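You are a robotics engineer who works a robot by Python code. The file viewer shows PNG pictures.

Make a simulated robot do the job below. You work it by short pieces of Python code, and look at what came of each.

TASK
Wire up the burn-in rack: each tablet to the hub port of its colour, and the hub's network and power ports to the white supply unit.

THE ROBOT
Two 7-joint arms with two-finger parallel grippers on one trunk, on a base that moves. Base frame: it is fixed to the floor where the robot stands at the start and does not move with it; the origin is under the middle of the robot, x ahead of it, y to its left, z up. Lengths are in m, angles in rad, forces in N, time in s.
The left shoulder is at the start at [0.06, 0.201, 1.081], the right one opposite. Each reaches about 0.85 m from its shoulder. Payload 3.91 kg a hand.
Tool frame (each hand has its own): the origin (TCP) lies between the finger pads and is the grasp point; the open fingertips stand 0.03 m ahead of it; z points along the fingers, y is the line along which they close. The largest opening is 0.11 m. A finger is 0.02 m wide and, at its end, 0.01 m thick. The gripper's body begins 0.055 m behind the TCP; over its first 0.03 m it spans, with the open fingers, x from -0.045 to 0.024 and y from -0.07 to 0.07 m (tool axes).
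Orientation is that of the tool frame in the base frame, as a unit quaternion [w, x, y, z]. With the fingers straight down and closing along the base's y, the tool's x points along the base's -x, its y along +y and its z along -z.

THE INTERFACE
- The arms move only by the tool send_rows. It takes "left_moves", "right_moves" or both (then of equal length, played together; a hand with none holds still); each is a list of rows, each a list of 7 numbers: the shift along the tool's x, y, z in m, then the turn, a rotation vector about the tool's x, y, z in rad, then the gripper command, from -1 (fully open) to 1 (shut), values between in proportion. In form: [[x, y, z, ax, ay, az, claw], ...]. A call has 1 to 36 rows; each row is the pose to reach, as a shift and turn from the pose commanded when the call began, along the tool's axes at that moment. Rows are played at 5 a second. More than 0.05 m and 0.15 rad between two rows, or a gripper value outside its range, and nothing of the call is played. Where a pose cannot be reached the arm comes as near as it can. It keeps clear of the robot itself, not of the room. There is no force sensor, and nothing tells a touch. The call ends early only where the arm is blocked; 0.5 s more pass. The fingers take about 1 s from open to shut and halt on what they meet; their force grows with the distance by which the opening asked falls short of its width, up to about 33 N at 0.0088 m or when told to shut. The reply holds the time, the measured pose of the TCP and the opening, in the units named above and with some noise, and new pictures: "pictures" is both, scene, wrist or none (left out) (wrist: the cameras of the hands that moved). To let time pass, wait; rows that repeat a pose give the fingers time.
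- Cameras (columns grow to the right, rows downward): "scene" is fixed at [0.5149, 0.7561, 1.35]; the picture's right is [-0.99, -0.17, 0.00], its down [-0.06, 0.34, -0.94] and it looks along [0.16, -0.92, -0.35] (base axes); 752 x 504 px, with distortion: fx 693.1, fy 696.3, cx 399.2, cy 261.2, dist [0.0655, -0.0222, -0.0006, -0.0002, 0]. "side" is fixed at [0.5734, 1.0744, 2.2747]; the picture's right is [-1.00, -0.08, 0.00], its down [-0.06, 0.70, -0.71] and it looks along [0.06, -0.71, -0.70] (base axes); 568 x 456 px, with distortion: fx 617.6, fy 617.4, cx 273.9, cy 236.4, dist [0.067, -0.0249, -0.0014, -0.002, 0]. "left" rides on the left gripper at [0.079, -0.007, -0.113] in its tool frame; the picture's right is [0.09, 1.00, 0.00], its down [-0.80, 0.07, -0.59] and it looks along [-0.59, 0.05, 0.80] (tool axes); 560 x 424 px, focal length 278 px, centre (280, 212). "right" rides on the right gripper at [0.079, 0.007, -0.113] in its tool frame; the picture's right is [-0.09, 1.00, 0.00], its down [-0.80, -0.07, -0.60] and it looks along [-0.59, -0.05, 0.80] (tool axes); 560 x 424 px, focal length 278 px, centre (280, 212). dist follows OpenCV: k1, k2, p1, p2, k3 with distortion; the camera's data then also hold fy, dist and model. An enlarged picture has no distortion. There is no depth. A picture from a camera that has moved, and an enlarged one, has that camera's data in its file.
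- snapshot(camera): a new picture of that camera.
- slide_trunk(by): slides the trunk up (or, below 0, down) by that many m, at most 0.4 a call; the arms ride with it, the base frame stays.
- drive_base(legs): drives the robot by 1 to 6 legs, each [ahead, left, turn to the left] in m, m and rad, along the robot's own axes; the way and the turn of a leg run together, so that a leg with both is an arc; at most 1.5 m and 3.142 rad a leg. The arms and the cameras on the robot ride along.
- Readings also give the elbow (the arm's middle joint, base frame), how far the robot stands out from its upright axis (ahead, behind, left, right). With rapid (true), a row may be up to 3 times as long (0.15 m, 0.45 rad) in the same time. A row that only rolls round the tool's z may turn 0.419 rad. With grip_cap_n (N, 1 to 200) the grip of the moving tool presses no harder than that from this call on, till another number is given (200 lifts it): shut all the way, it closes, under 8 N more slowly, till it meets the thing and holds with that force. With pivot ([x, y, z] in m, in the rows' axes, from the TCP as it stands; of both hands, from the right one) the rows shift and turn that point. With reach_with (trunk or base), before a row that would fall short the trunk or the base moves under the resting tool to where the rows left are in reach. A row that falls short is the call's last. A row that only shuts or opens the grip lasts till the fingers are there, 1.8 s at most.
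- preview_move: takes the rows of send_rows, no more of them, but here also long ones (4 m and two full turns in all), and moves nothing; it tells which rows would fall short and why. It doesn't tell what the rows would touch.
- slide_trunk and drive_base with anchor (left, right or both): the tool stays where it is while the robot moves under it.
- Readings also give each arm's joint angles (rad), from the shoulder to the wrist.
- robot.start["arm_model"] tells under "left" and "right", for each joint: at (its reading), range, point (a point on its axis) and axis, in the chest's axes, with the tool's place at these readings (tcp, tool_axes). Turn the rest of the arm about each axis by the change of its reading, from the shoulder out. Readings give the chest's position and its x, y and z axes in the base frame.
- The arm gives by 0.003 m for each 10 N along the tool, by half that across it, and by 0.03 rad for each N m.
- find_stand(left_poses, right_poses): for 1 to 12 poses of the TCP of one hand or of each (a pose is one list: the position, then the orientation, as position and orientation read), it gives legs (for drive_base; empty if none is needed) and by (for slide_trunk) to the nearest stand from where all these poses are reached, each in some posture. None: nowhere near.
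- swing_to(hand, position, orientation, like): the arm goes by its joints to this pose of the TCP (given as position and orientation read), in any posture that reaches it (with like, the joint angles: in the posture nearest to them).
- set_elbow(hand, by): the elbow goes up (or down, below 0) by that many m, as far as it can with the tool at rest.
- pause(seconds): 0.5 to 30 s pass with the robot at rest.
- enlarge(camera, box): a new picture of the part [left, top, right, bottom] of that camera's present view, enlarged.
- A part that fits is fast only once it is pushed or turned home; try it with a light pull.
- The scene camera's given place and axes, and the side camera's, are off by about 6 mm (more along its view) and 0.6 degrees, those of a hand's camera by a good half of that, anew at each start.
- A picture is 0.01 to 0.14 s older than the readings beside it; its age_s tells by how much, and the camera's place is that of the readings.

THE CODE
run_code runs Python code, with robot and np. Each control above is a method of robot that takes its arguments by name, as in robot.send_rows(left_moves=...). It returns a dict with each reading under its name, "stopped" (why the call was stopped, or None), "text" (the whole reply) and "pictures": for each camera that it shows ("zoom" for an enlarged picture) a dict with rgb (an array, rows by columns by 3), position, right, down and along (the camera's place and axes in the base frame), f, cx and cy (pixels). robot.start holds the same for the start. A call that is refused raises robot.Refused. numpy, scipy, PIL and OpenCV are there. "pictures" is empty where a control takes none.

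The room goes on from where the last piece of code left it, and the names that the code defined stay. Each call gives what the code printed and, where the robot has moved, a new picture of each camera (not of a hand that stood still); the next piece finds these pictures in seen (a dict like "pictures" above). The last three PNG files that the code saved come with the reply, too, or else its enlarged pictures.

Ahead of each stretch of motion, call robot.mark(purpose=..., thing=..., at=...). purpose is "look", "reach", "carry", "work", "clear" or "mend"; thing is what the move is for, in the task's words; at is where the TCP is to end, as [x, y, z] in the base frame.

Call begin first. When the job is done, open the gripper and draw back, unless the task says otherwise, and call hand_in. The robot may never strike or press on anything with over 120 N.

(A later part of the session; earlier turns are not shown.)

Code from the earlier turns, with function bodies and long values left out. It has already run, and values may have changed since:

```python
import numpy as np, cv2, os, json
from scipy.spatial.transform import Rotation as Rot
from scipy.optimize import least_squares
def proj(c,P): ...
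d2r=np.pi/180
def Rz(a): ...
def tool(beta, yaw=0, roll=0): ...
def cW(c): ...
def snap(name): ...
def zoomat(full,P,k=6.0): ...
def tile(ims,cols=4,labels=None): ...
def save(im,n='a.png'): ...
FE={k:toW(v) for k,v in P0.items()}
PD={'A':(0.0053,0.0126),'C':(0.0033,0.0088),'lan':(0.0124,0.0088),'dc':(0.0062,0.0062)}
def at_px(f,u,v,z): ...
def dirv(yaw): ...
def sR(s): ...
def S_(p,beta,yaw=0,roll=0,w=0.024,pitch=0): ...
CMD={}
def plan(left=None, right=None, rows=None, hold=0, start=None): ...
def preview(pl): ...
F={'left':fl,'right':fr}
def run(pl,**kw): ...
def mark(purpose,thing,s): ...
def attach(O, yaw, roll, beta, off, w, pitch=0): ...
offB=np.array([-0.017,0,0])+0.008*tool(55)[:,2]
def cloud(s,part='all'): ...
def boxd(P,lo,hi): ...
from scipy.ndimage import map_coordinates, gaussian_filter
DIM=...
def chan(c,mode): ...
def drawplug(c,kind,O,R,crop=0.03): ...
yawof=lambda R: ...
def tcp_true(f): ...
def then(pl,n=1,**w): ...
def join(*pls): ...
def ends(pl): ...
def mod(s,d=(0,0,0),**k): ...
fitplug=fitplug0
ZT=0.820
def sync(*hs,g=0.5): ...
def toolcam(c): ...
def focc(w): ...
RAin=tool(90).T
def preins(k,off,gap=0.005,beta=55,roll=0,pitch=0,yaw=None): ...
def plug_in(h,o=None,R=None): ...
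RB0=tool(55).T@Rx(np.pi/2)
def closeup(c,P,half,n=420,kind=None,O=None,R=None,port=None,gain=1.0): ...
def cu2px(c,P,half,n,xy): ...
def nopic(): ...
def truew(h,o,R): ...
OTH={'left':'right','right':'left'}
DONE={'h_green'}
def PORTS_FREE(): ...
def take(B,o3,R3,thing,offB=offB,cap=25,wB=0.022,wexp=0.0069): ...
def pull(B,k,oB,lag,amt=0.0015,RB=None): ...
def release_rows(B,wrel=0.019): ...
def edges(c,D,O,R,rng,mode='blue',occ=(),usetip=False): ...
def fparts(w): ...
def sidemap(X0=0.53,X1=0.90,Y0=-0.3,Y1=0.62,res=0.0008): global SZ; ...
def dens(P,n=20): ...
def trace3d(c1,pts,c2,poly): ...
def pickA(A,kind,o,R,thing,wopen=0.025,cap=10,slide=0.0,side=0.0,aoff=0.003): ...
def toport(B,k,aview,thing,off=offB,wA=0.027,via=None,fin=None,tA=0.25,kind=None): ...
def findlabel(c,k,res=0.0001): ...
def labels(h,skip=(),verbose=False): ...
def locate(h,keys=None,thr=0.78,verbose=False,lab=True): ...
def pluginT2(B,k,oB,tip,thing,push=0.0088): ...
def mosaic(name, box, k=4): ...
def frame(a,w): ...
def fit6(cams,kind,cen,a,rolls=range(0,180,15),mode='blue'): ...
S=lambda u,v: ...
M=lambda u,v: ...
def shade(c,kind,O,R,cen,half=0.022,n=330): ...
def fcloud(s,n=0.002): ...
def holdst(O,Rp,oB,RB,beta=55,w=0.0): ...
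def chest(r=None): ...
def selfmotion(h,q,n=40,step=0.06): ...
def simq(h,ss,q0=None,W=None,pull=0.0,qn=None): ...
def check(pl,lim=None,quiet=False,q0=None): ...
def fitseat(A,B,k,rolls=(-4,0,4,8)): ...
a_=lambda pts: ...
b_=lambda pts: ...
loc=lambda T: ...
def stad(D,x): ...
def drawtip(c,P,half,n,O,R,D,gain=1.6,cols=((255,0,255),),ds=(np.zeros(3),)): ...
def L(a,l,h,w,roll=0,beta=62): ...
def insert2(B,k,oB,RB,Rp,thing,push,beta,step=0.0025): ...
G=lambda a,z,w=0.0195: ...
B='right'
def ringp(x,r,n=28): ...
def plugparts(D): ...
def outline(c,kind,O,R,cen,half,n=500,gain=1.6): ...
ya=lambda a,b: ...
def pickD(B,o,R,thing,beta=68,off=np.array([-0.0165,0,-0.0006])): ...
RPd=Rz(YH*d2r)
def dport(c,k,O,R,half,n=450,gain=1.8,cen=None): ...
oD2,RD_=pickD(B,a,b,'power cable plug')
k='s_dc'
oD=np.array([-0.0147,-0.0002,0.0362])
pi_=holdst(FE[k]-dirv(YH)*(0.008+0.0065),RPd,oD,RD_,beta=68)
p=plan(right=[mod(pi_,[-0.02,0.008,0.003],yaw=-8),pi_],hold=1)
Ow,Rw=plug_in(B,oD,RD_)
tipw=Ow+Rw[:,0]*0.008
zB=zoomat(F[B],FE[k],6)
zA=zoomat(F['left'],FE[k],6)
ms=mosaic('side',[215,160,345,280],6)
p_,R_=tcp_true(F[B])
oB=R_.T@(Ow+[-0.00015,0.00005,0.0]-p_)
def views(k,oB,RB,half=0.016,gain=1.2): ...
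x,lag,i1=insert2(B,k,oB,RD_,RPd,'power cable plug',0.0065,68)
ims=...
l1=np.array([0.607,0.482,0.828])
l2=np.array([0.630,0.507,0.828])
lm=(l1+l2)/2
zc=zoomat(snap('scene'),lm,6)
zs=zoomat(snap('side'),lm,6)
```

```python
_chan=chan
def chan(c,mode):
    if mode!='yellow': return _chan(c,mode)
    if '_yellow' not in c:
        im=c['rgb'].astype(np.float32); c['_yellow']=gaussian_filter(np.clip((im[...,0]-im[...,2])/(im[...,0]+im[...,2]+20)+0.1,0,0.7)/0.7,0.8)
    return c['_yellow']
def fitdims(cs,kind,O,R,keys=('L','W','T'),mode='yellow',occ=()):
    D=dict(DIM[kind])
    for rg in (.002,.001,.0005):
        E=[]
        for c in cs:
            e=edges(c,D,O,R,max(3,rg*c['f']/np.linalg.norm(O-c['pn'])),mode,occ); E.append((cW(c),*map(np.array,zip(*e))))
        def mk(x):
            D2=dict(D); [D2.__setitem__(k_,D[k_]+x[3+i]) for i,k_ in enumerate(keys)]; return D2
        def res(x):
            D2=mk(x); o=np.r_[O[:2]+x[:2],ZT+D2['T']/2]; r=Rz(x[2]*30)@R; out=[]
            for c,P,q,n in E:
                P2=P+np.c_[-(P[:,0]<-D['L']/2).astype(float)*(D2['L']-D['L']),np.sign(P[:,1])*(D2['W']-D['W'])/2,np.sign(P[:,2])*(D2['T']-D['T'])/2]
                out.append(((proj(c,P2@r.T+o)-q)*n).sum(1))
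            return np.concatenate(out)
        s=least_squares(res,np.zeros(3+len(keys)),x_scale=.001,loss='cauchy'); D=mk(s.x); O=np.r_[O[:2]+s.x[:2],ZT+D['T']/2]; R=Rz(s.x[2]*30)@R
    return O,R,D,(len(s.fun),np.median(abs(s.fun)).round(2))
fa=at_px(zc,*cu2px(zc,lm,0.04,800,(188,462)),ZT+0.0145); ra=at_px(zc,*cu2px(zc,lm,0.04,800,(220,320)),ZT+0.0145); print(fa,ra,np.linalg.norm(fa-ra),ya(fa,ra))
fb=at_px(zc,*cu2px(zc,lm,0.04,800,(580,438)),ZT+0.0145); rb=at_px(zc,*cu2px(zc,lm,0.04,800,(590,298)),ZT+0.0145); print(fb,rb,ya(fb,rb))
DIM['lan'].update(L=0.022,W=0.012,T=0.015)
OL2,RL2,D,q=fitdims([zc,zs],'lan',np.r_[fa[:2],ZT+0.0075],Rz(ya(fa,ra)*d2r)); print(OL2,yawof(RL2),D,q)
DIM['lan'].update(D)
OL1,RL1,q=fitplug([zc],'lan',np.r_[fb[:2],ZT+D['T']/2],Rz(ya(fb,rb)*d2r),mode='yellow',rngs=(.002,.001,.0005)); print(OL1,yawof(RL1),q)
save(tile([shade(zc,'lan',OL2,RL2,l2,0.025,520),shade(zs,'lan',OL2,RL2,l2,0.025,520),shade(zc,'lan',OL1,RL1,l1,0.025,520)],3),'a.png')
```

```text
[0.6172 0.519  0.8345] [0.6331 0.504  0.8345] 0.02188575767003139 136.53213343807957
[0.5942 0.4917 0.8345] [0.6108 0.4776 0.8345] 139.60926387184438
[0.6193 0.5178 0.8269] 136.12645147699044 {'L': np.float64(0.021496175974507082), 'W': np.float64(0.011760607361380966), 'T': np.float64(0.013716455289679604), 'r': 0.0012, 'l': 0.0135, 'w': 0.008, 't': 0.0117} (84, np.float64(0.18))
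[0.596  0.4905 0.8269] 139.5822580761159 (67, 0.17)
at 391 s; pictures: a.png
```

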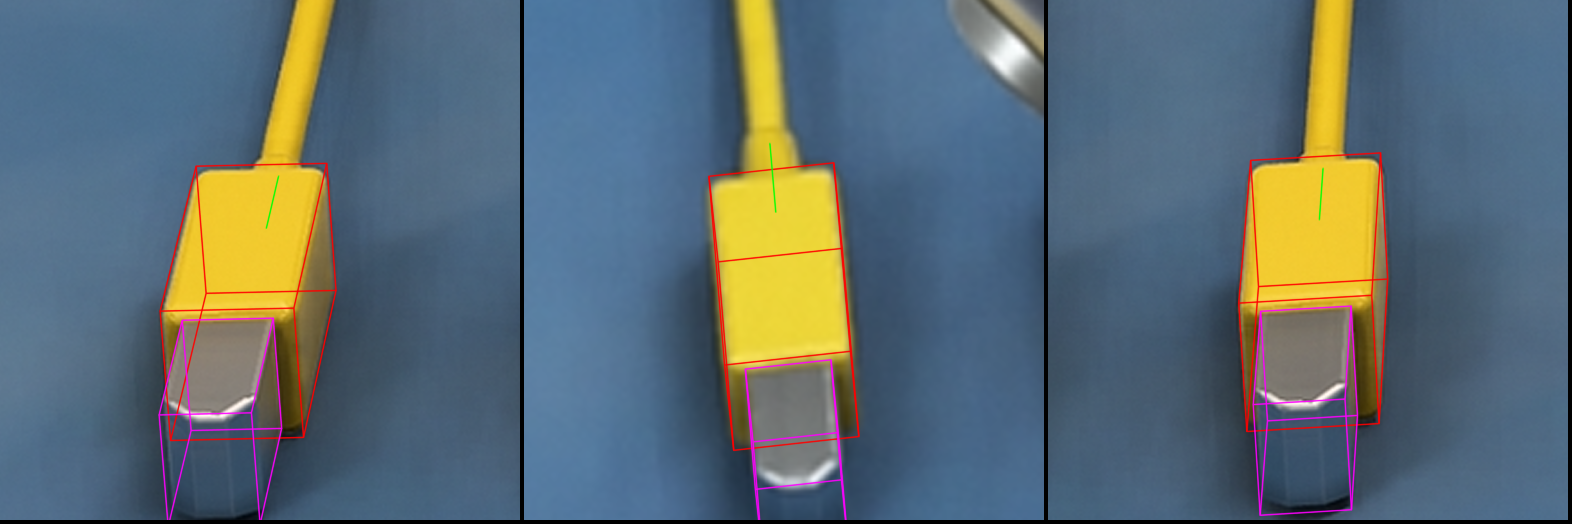

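```python
DIM['lan'].update(L=0.0218,W=0.0119,T=0.0139,l=0.0138)
A='left'; B='right'; offL=np.array([-0.0132,0,-0.006])
HO1=np.array([0.665,0.31,0.99]); y1=20
rr,b1=release_rows('right',0.019); p0={'right':np.array(rr),'left':np.array([CMD['left']]*2)}
hvL=attach(OL1+[0,0,0.05],138,0,90,[0.0,0,0],0.021)
hoB=attach(HO1,y1,30,55,offL,0.024); waitR=mod(hoB,[-0.01,-0.11,0.02],yaw=12,roll=24)
p=plan(right=[(0.14,b1),(0.42,S_([0.77,-0.15,0.96],62,2,8,0.022)),(1.0,waitR)],left=[(0.4,S_([0.69,0.41,1.0],90,70,-28,0.022)),(0.78,mod(hvL,[0.008,-0.006,0.035],yaw=124,roll=-4)),(1.0,hvL)],start=ends(p0),hold=1); check(p); print(preview(join(p0,p))['text'][:200])
# the hand-over that follows
Q={h:simq(h,p[h])[-1,:7] for h in p}
hoA=attach(HO1,y1,-60,90,[0.004,0,-0.005],0.0); preB=mod(hoB,-0.03*sR(hoB)[:,2])
p2=plan(left=[S_([0.61,0.46,0.92],90,115,-8,0),S_([0.64,0.38,0.975],90,62,-36,0),hoA],right=[preB],start=ends(p)); check(p2,q0=Q); print(preview(join(p0,p,p2))['text'][:200])
```

```text
rows 23 clear: {'rf-supply': (9.7, 0)}
  left elbow low 1.21 end [ 0.23  0.15  0.32  1.99 -0.45  1.08  2.72  0.33  0.58  1.26] margin 0.28 (j7)
  right elbow low 1.15 end [-0.02 -0.04  0.44  2.06 -0.11  0.58  0.37  0.27 -0.07  1.27] margin 0.60 (j4)
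every row is in reach
rows 22 clear: {'lf-rf': (16.1, 20)}
  left elbow low 1.26 end [ 0.03  0.17  0.07  1.99  0.9   0.83 -0.27  0.34  0.57  1.26] margin 0.30 (j7)
  right elbow low 1.27 end [-0.12  0.16  0.53  1.97 -0.14  0.51  0.47  0.34 -0.06  1.27] margin 0.60 (j4)
every row is in reach
at 391 s; pictures: scene, side
```

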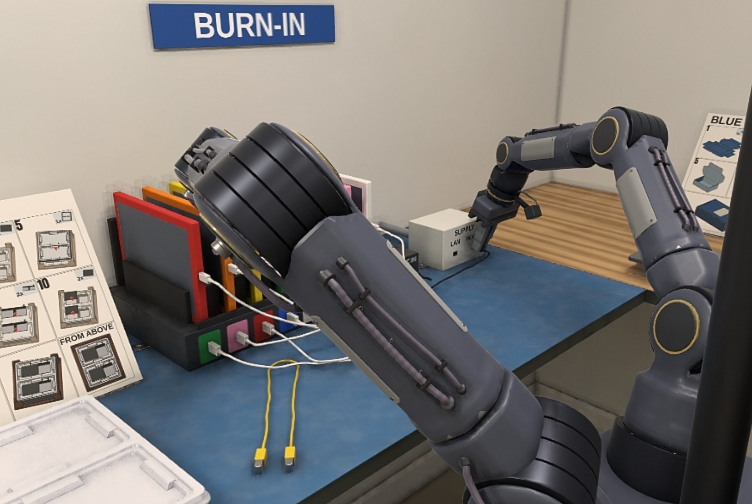

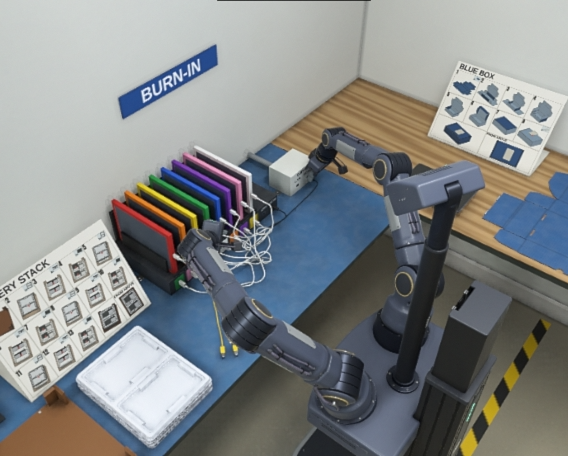

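```python
mark('reach','network cable plug',hvL); r=run(join(p0,p))
zl=zoomat(F[A],l1,3.0)
a,b,q=fitplug([zl],'lan',OL1,RL1,mode='yellow',rngs=(.005,.003,.0015,.0005)); print(a,yawof(b),q)
a2,b2,q2=fitplug([zl],'lan',OL2+a-OL1,RL2,mode='yellow',rngs=(.003,.0015,.0005)); print(a2,yawof(b2),q2)
save(tile([shade(zl,'lan',a,b,l1,0.03,520),shade(zl,'lan',a2,b2,l2,0.03,520),closeup(zoomat(snap('side'),FE['s_dc'],6),FE['s_dc']-[0.01,0,0],0.03,520,gain=1.3)],3),'a.png')
```

```text
t=397.6 stopped=None
 left tip[0.5953 0.4905 0.8748] err[-0.7  0.  -2.1] rot[ 4. -1.  2.] w=0.0216 q=[ 0.2  0.2  0.3  2.  -0.4  1.1  2.7] el[0.33 0.57 1.26]
 right tip[0.6397 0.1982 1.0052] err[-1.8 -0.1  0.4] rot[ 2. -4. -2.] w=0.0240 q=[-0.  -0.   0.4  2.1 -0.1  0.6  0.4] el[ 0.27 -0.07  1.27]
[0.5952 0.49   0.8269] 139.98233634749647 (69, 0.2)
[0.6181 0.5173 0.8269] 136.55385149640185 (62, 0.43)
at 398 s; pictures: scene, right, left, side, a.png
```

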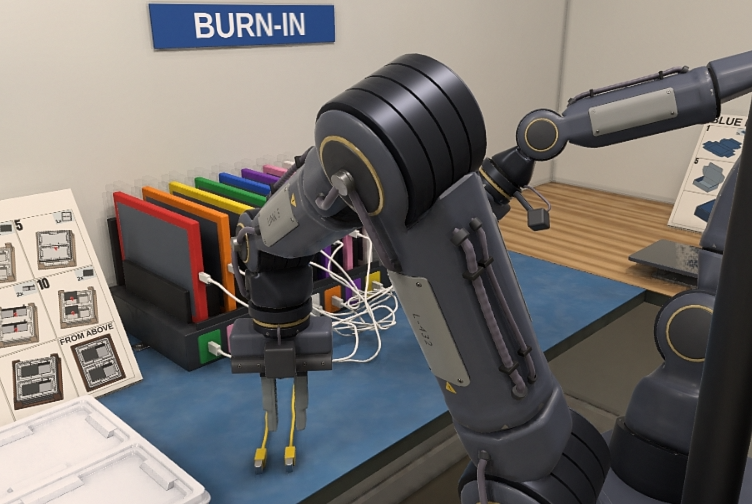

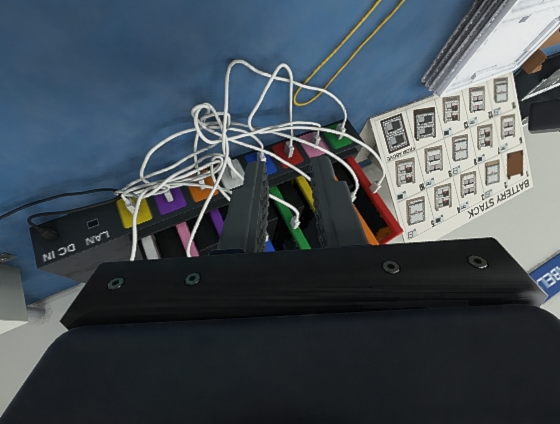

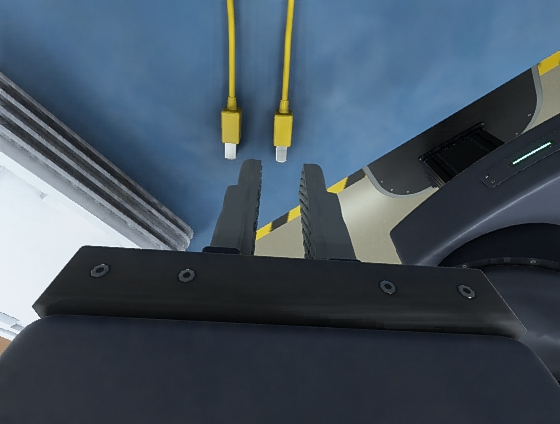

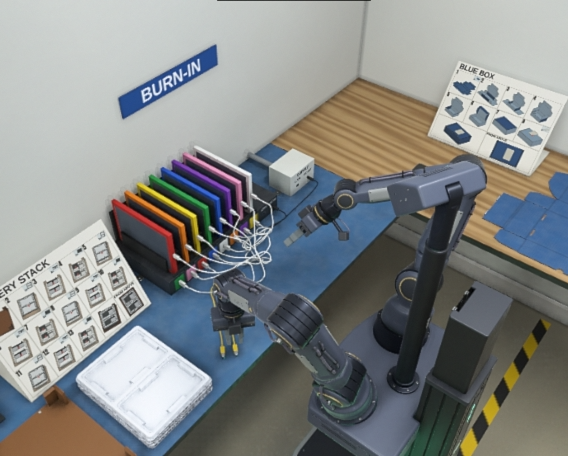

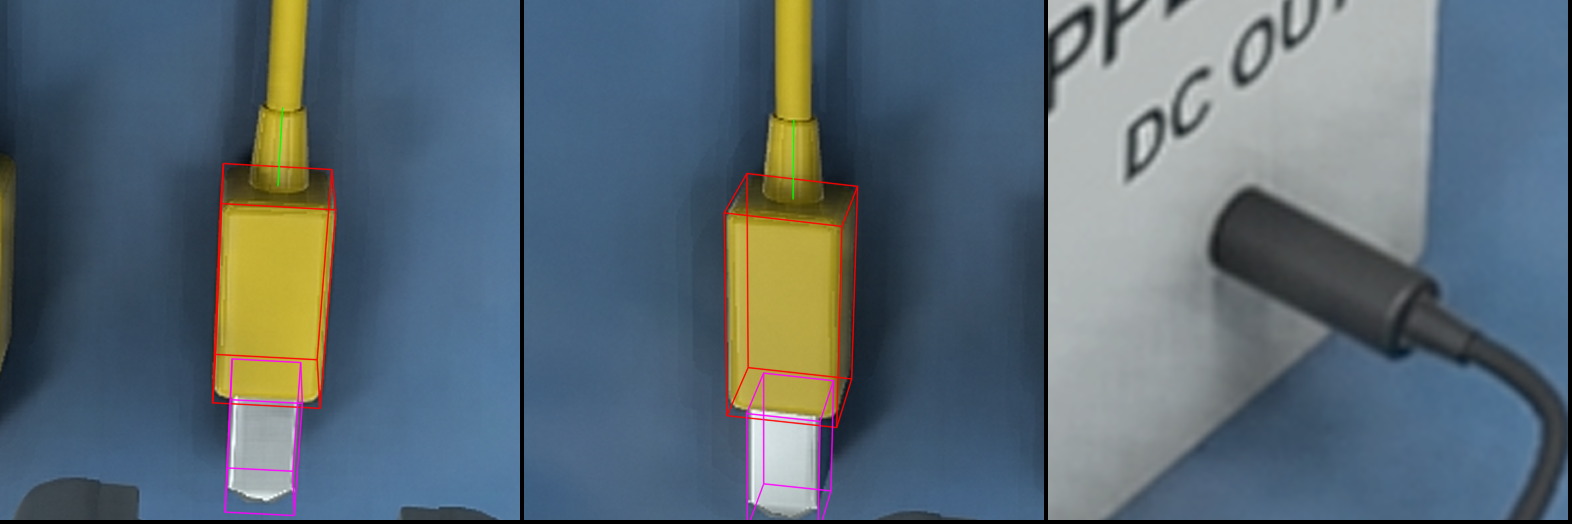

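```python
def pickL(A,o,R,thing,cap=20):
    o,R=truew(A,o,R); sync(A,g=0.8); T=DIM['lan']['T']; o[2]=ZT+T/2
    g=attach(o,CMD[A][4]+((yawof(R)-CMD[A][4]+180)%360-180),0,90,[0.0035,0,-T/2+0.0025],0.021)
    p=then(plan(**{A:[mod(g,[0,0,0.014]),g]},hold=1),**{A:0.0}); check(p); mark('reach',thing,g); r=run(p,grip_cap_n=cap)
    w=r[A+'_grip_width']; z=toolcam(zoomat(F[A],o-R[:,0]*0.008,4.5))
    oA,RA,q=fitplug([z],'lan',[0.0035,0,0.0325-T/2],RAin,free=(0,1,5),mode='yellow',occ=focc(w),rngs=(.003,.0015,.0005)); print('in hand',oA,q)
    save(drawplug(z,'lan',oA,RA,0),'b.png'); assert abs(w-0.0113)<0.0015 and -0.001<oA[0]<0.0065,(w,oA)
    return oA
OL2,RL2=a2,b2
oA=pickL(A,a,b,'network cable plug')
sync(A,g=0.3); c=CMD[A]
hoA=attach(HO1,y1,-60,90,[oA[0],0,oA[2]-0.03],0.0); preB=mod(hoB,-0.03*sR(hoB)[:,2])
wa=[(0.14,mod(c,[0.002,-0.003,0.03],yaw=c[4]-4)),(0.38,S_([0.61,0.455,0.92],90,108,-10,0)),(0.7,S_([0.64,0.375,0.975],90,58,-37,0)),(1.0,hoA)]
p=plan(left=wa,right=[(0.5,CMD[B]),(1.0,preB)],hold=1); check(p)
mark('carry','network cable plug',hoA); r=run(p)
def measure_L(A,oA):
    B=OTH[A]
    for h in (A,B): locate(h,PORTS_FREE())
    Ow,Rw=plug_in(A,oA,RAin); za=zoomat(F[A],Ow-Rw[:,0]*0.006,4.2); zb=zoomat(F[B],Ow-Rw[:,0]*0.006,5)
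    p_,R_=tcp_true(F[A]); occ=[P@R_.T+p_ for P in fparts(0.012)]
    o3,R3,q3=fitplug([za,zb],'lan',Ow,Rw,free=range(6),mode='yellow',rngs=(.003,.0012,.0005),occ={B:occ},prior=np.array([.002,.002,.002,.05,.1,.05]))
    print('world',o3,np.round(Rot.from_matrix(R3).as_euler('ZYX',degrees=True),1),q3,'shift',np.round((o3-Ow)*1000,1))
    return o3,R3,tile([shade(c_,'lan',o3,R3,o3-R3[:,0]*.005,.026,520) for c_ in (za,zb)],2)
o3,R3,im=measure_L(A,oA); save(im,'a.png')
```

```text
rows 6 clear: {'lf-table': (2.5, 3)}
  left elbow low 1.25 end [ 0.2   0.25  0.23  2.08 -0.53  0.9   2.81  0.36  0.58  1.25] margin 0.19 (j7)
t=399.8 stopped=None
 left tip[0.5915 0.4924 0.8218] err[-1.2 -0.5 -0.7] rot[-4. -1.  0.] w=0.0110 q=[ 0.3  0.2  0.3  2.1 -0.5  0.9  2.8] el[0.36 0.58 1.25]
in hand [ 0.0031 -0.0001  0.0256] (75, 0.51)
rows 25 clear: {'lf-table': (6.9, 0), 'lf-rf': (15.4, 23)}
  left elbow low 1.25 end [ 0.09  0.17  0.13  1.99  0.89  0.82 -0.25  0.34  0.57  1.26] margin 0.19 (j7)
  right elbow low 1.27 end [-0.13  0.16  0.51  1.97 -0.12  0.51  0.45  0.34 -0.06  1.27] margin 0.60 (j4)
t=405.0 stopped=None
 left tip[0.6686 0.3064 0.9893] err[-0.7 -1.1  1.6] rot[-6.  4. -3.] w=0.0110 q=[ 0.1  0.2  0.1  2.   0.9  0.8 -0.3] el[0.34 0.57 1.26]
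 right tip[0.6387 0.2922 1.0071] err[-0.9  1.4  1. ] rot[ 0. -4. -3.] w=0.0240 q=[-0.1  0.2  0.5  2.  -0.1  0.5  0.5] el[ 0.34 -0.06  1.27]
locate left 1 ports; corr [ 1.13  0.97  0.9   0.06 -0.64  0.61] sd [0.83 0.59 0.64] res 0.6
locate right 7 ports; corr [-0.14 -0.78 -0.1  -0.26  0.08 -0.49] sd [0.41 0.42 0.41] res 0.8
world [0.6658 0.3096 0.9924] [ 20.4   1.  -59.3] (143, 0.26) shift [ 0.2 -0.4 -0.3]
at 405 s; pictures: scene, right, left, side, b.png, a.png
```

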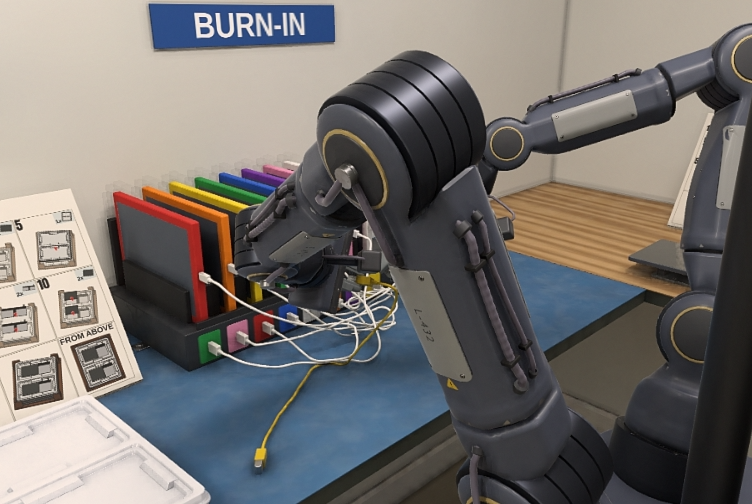

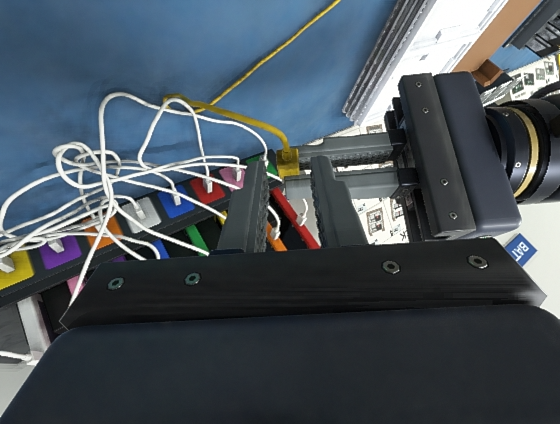

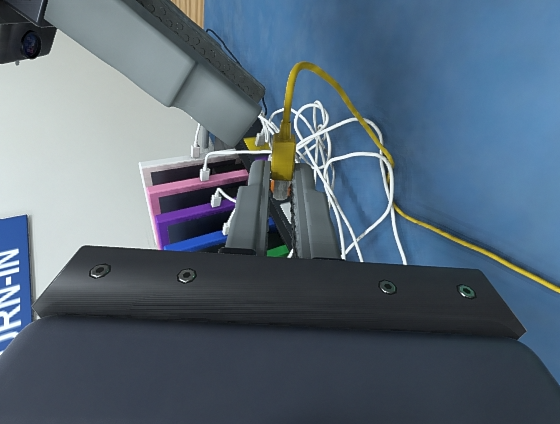

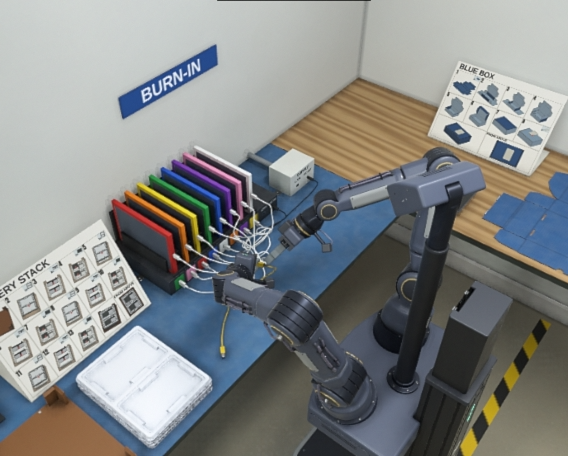

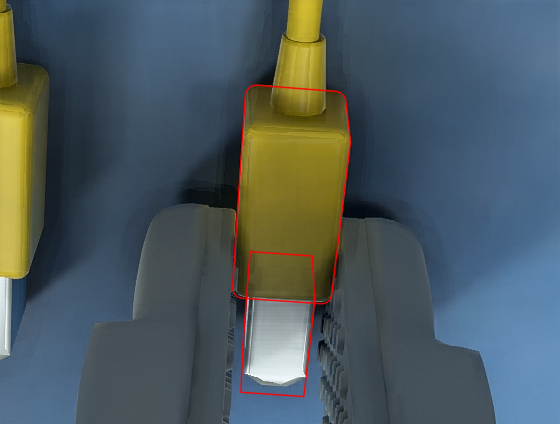

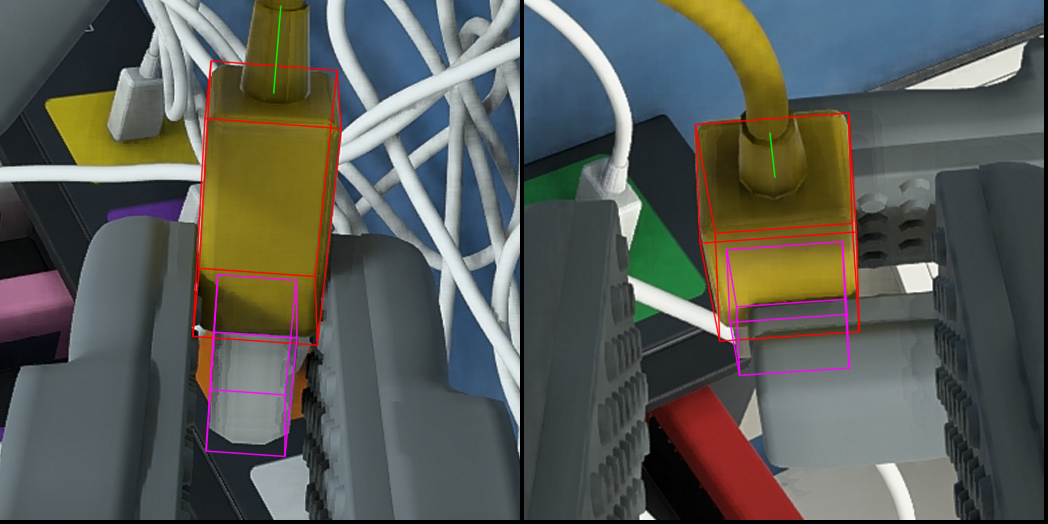

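```python
offL=np.array([-0.0137,0,-0.006]); DIM['lan']['l']=0.0128
take(B,o3,R3,'network cable plug',offB=offL,cap=28,wB=0.024,wexp=0.0131)
zc=zoomat(snap('scene'),l2,6)
OL2,RL2,q=fitplug([zc],'lan',OL2,RL2,mode='yellow',rngs=(.005,.002,.001,.0005)); print(OL2,yawof(RL2),q); i0=shade(zc,'lan',OL2,RL2,l2,0.03,500)
assert q[0]>45 and q[1]<0.6
hv2=attach(OL2+[0,0,0.05],yawof(RL2),0,90,[0.0,0,0],0.021)
a0=mod(CMD[A],w=0.021); a1=mod(a0,-0.03*sR(a0)[:,2]+dirv(y1)*0.004); p0={A:np.array([a0])}
p=plan(left=[a1,S_([0.648,0.42,0.985],90,62,-35,0.021),mod(hv2,[0.008,-0.008,0.035],yaw=120,roll=-5),hv2],start=ends(p0),hold=1); check(p)
mark('reach','network cable plug',hv2); run(join(p0,p))
zl=zoomat(F[A],l2,3.0)
a,b,q=fitplug([zl],'lan',OL2,RL2,mode='yellow',rngs=(.005,.003,.0015,.0005)); print(a,yawof(b),q)
save(tile([i0,shade(zl,'lan',a,b,l2,0.03,500)],3),'a.png')
mr=mosaic('right',[80,30,360,230],4); save(mr['rgb'],'b.png')
```

```text
t=407.8 stopped=None
 right tip[0.6501 0.3085 0.9871] err[-1.8  0.8 -0.1] rot[-3. -2.  1.] w=0.0129 q=[-0.2  0.2  0.5  2.  -0.2  0.4  0.5] el[ 0.36 -0.05  1.26]
[0.6191 0.5183 0.8269] 135.56185290576457 (62, 0.31)
rows 25 clear: {'lf-rf': (5.8, 0)}
  left elbow low 1.25 end [ 0.32  0.21  0.34  1.9  -0.47  1.1   2.61  0.35  0.59  1.25] margin 0.39 (j7)
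t=413.7 stopped=None
 left tip[0.6174 0.518  0.8774] err[-1.6 -0.3  0.6] rot[ 1. -0.  1.] w=0.0212 q=[ 0.3  0.2  0.4  1.9 -0.5  1.1  2.6] el[0.35 0.59 1.25]
[0.6174 0.5186 0.8269] 134.24499623032048 (68, 0.25)
at 414 s; pictures: scene, right, left, side, a.png, b.png
```

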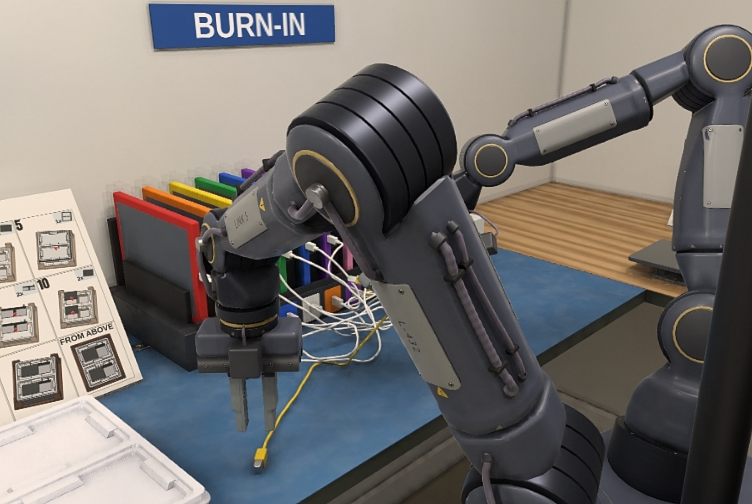

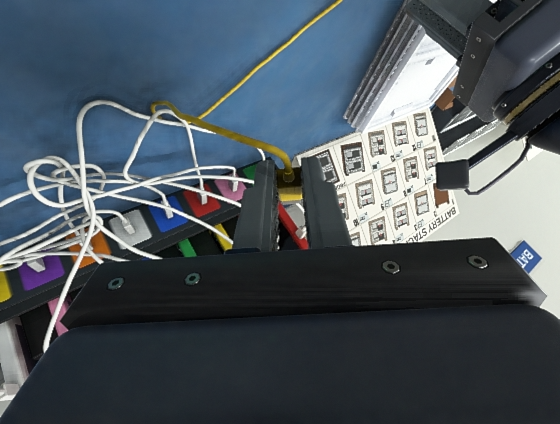

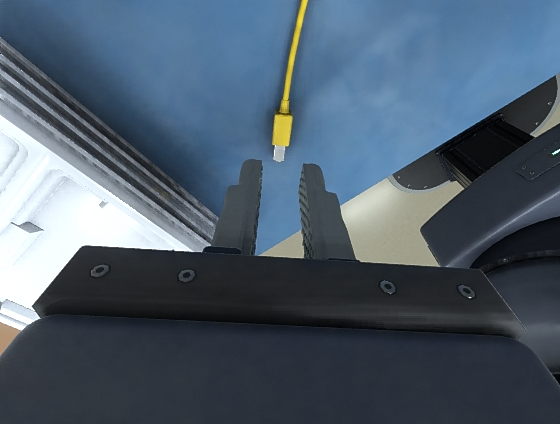

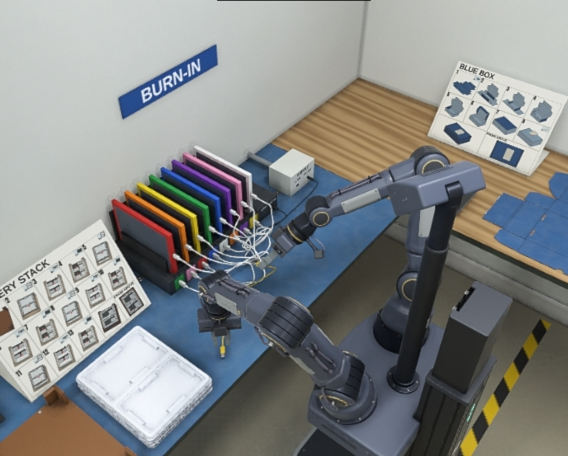

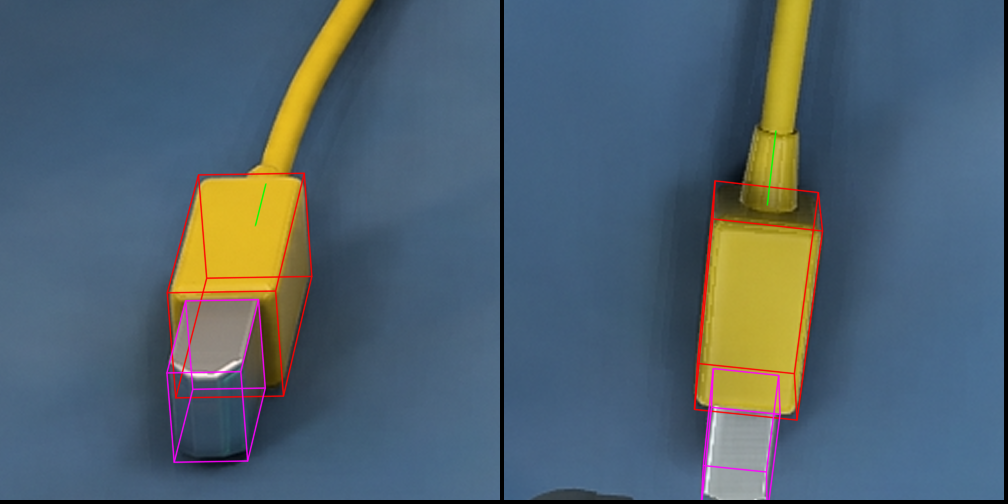

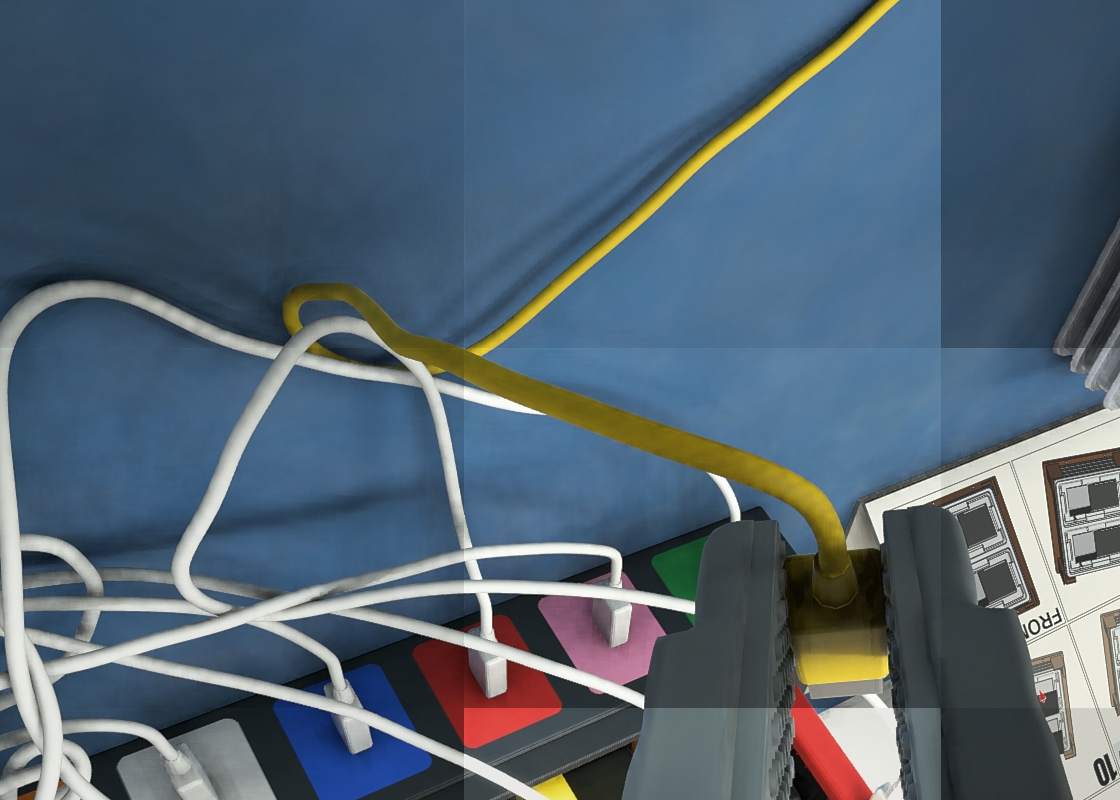

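```python
oA2=pickL(A,a,b,'network cable plug')
sync(A,g=0.3); c=CMD[A]; k='h_lan'
HO2=np.array([0.675,0.15,1.0]); y2=5
hoA=attach(HO2,y2,-60,90,[oA2[0],0,oA2[2]-0.03],0.0)
pi_=preins(k,offL,gap=0.006); cb=CMD[B]
wa=[(0.10,mod(c,[0.0,-0.002,0.03],yaw=c[4]-4)),(0.28,S_([0.607,0.485,0.94],90,108,-8,0)),(0.5,S_([0.605,0.38,1.03],90,62,-32,0)),(0.72,S_([0.63,0.23,1.035],90,20,-54,0)),(0.88,hoA)]
wb=[(0.14,cb),(0.34,S_([0.625,0.245,1.02],55,16,26,0)),(0.52,S_([0.635,0.10,1.02],55,8,16,0)),(0.70,S_([0.745,-0.03,0.94],55,2,5,0)),(0.82,mod(pi_,[-0.018,-0.035,0.034])),(0.91,mod(pi_,[-0.008,-0.004,0.02])),(1.0,pi_)]
p=plan(left=wa,right=wb,rows=40,hold=1); check(p); print(preview(p)['text'][:200])
d=np.linalg.norm(p['left'][:,:3]-p['right'][:,:3],axis=1); print(d.min(),d.max())
pw=FE['t_white']; print('to white plug',min(boxd(cloud(s,'all'),pw+[-0.031,-0.0035,-0.0065],pw+[0,0.0035,0.0065]) for s in list(p['right'])+[mod(pi_,[0.021,0,0])]))
pd=FE['h_dc']; print('to dc plug',min(boxd(fcloud(mod(s,w=0.013)),pd+[-0.036,-0.0055,-0.0055],pd+[0,0.0055,0.0055]) for s in p['right'][25:]))
```

```text
rows 6 clear: {'lf-table': (2.5, 3)}
  left elbow low 1.24 end [ 0.37  0.3   0.34  1.98 -0.56  0.94  2.64  0.37  0.6   1.24] margin 0.36 (j7)
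t=415.7 stopped=None
 left tip[0.6153 0.5198 0.8229] err[-1.1 -1.4  0.4] rot[-1.  5.  1.] w=0.0110 q=[ 0.4  0.3  0.3  2.  -0.6  0.9  2.6] el[0.37 0.6  1.24]
in hand [0.0035 0.0004 0.0256] (77, 0.44)
rows 41 clear: {'lf-table': (5.5, 0), 'rf-hub': (25.3, 39), 'rf-table': (16.1, 39)}
  left elbow low 1.24 end [-0.13  0.49  0.34  1.71  0.7   0.71 -0.02  0.44  0.53  1.24] margin 0.37 (j7)
  right elbow low 1.22 end [-0.11  0.6  -0.17  1.63 -0.6   0.34  0.4   0.47 -0.03  1.22] margin 0.60 (j4)
every row is in reach
0.22492272659537255 0.31366747912539733
to white plug 0.030579511246810704
to dc plug 0.018209121911331227
at 416 s; pictures: scene, left, side, b.png
```

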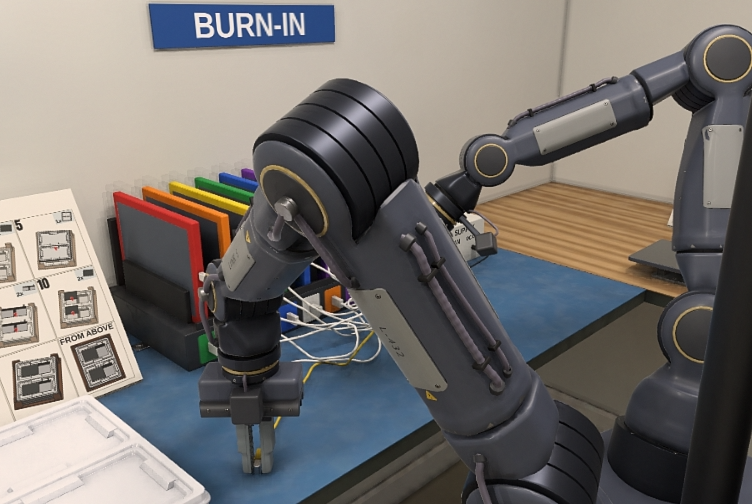

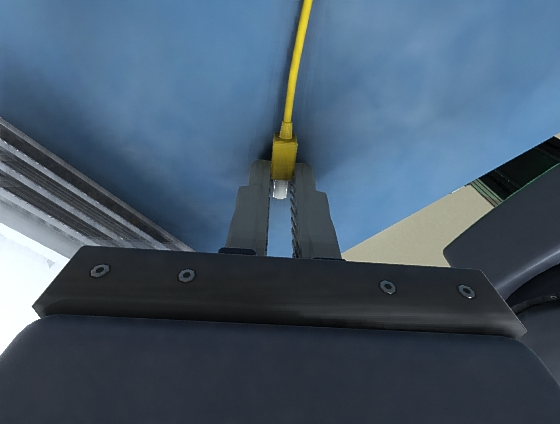

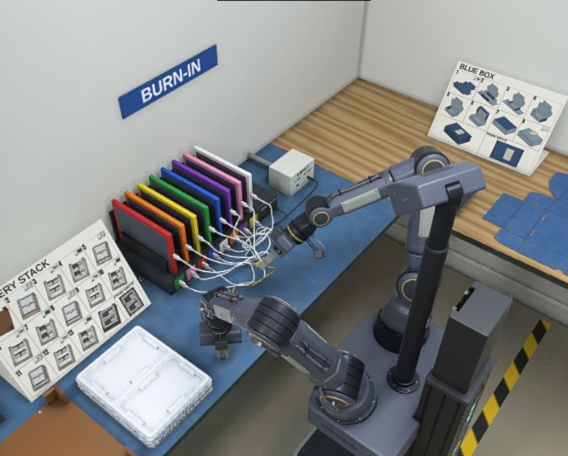

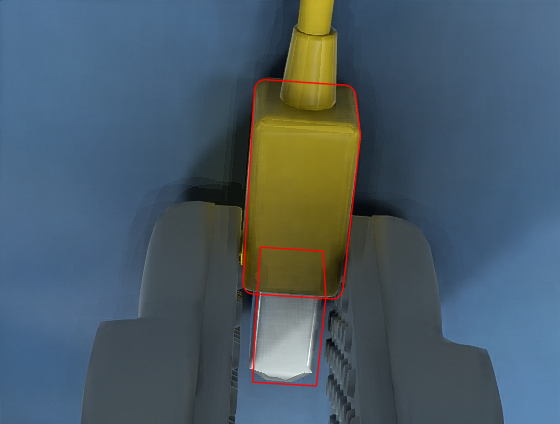

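```python
wa=[(0.16,mod(c,[0.0,-0.002,0.03],yaw=c[4]-4)),(0.44,S_([0.607,0.485,0.94],90,106,-8,0)),(0.75,S_([0.605,0.39,1.025],90,62,-32,0)),(1.0,S_([0.615,0.30,1.04],90,35,-45,0))]
wb=[(0.22,cb),(0.55,S_([0.625,0.245,1.02],55,16,26,0)),(1.0,S_([0.64,0.07,1.02],55,7,14,0))]
p=plan(left=wa,right=wb,hold=0); check(p)
mark('carry','network cable',pi_); r=run(p)
save(sidemap(),'a.png')
```

```text
rows 22 clear: {'lf-table': (6.3, 0)}
  left elbow low 1.24 end [-0.1  -0.11  0.28  2.01  0.24  0.74  0.78  0.24  0.57  1.26] margin 0.37 (j7)
  right elbow low 1.26 end [ 0.03 -0.21  0.2   2.02 -0.11  0.76  0.09  0.21 -0.06  1.26] margin 0.61 (j4)
t=420.6 stopped=None
 left tip[0.614  0.2989 1.0402] err[-1.  -1.1  0.2] rot[-4. -1. -3.] w=0.0110 q=[-0.1 -0.1  0.3  2.   0.2  0.7  0.8] el[0.24 0.57 1.26]
 right tip[0.6393 0.0712 1.0193] err[-0.7  1.2 -0.7] rot[-1.  3.  5.] w=0.0129 q=[ 0.  -0.2  0.2  2.  -0.1  0.8  0.1] el[ 0.21 -0.06  1.26]
at 421 s; pictures: scene, right, left, side, a.png
```

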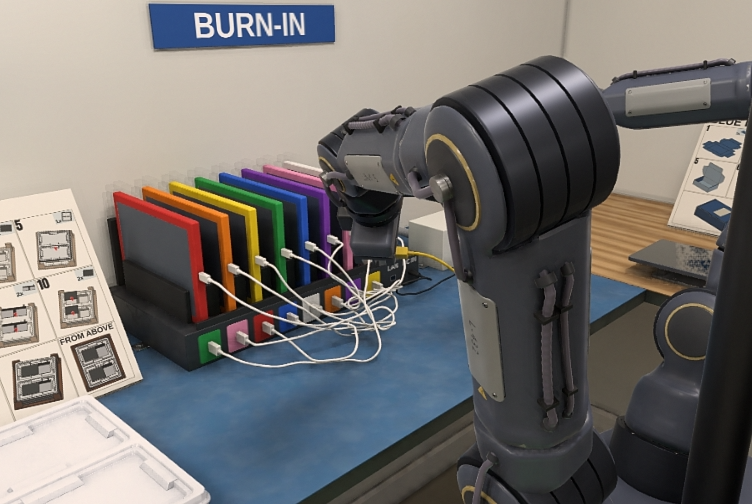

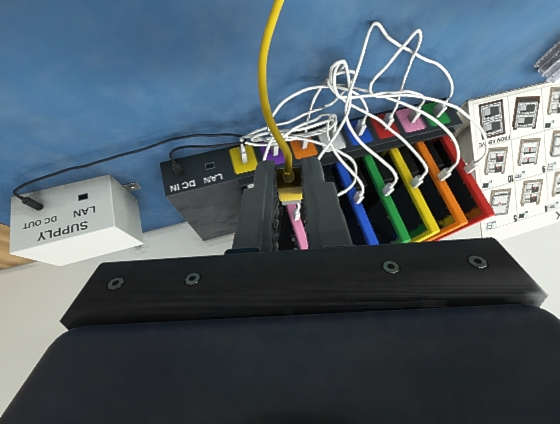

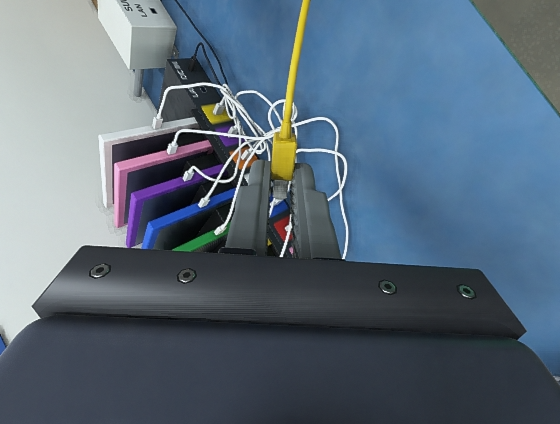

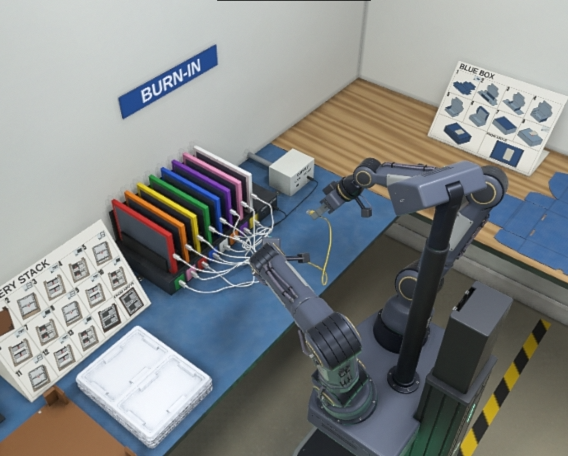

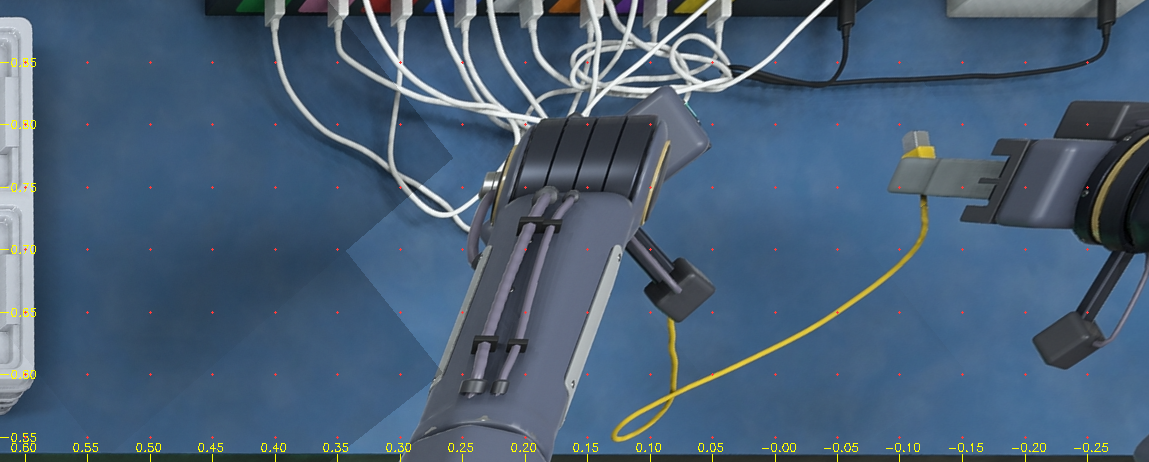

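```python
wa=[(0.4,S_([0.645,0.21,1.025],90,14,-56,0)),(0.7,hoA)]
wb=[(0.42,S_([0.75,-0.028,0.94],55,2,5,0)),(0.64,mod(pi_,[-0.018,-0.035,0.034])),(0.8,mod(pi_,[-0.008,-0.004,0.02])),(1.0,pi_)]
p=plan(left=wa,right=wb,rows=19,hold=1); check(p)
mark('carry','network cable plug',pi_); r=run(p)
oLn=tool(55).T@(-offL)+[0,0,.03]
locate(B,[j for j in PORTS_FREE()]); Ow,Rw=plug_in(B,oLn,RB0); tipw=Ow+Rw[:,0]*0.0128; print(np.round((tipw-FE[k])*1e3,2))
zB=zoomat(F[B],FE[k]-[0.01,0,0],5); zc=zoomat(snap('scene'),FE[k],6); zs=zoomat(snap('side'),FE[k],6); zA=zoomat(F['left'],FE[k],6)
save(tile([dport(c_,k,Ow,Rw,0.024,600,1.5,FE[k]-[0.012,0,0]) for c_ in (zA,zB,zc,zs)],2),'a.png')
```

```text
rows 20 clear: {'rf-hub': (25.3, 18), 'rf-table': (16.1, 18)}
  left elbow low 1.24 end [-0.14  0.49  0.32  1.72  0.72  0.72 -0.03  0.44  0.53  1.24] margin 0.64 (j4)
  right elbow low 1.22 end [-0.12  0.6  -0.18  1.63 -0.6   0.34  0.4   0.47 -0.03  1.22] margin 0.63 (j4)
t=424.9 stopped=None
 left tip[0.6793 0.146  0.9974] err[ 0.4 -0.5 -0.4] rot[-1. -3. -2.] w=0.0110 q=[-0.1  0.5  0.3  1.7  0.7  0.7 -0. ] el[0.44 0.53 1.24]
 right tip[0.855  0.011  0.8417] err[ 0.9 -0.1 -0.1] rot[ 2. -5.  2.] w=0.0129 q=[-0.1  0.6 -0.2  1.6 -0.6  0.3  0.4] el[ 0.47 -0.03  1.22]
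locate right 4 ports; corr [-0.64  0.74 -0.32  0.93  0.13 -0.35] sd [0.12 0.26 0.2 ] res 3.3
[-5.83  0.67 -0.3 ]
at 425 s; pictures: scene, right, left, side, a.png
```

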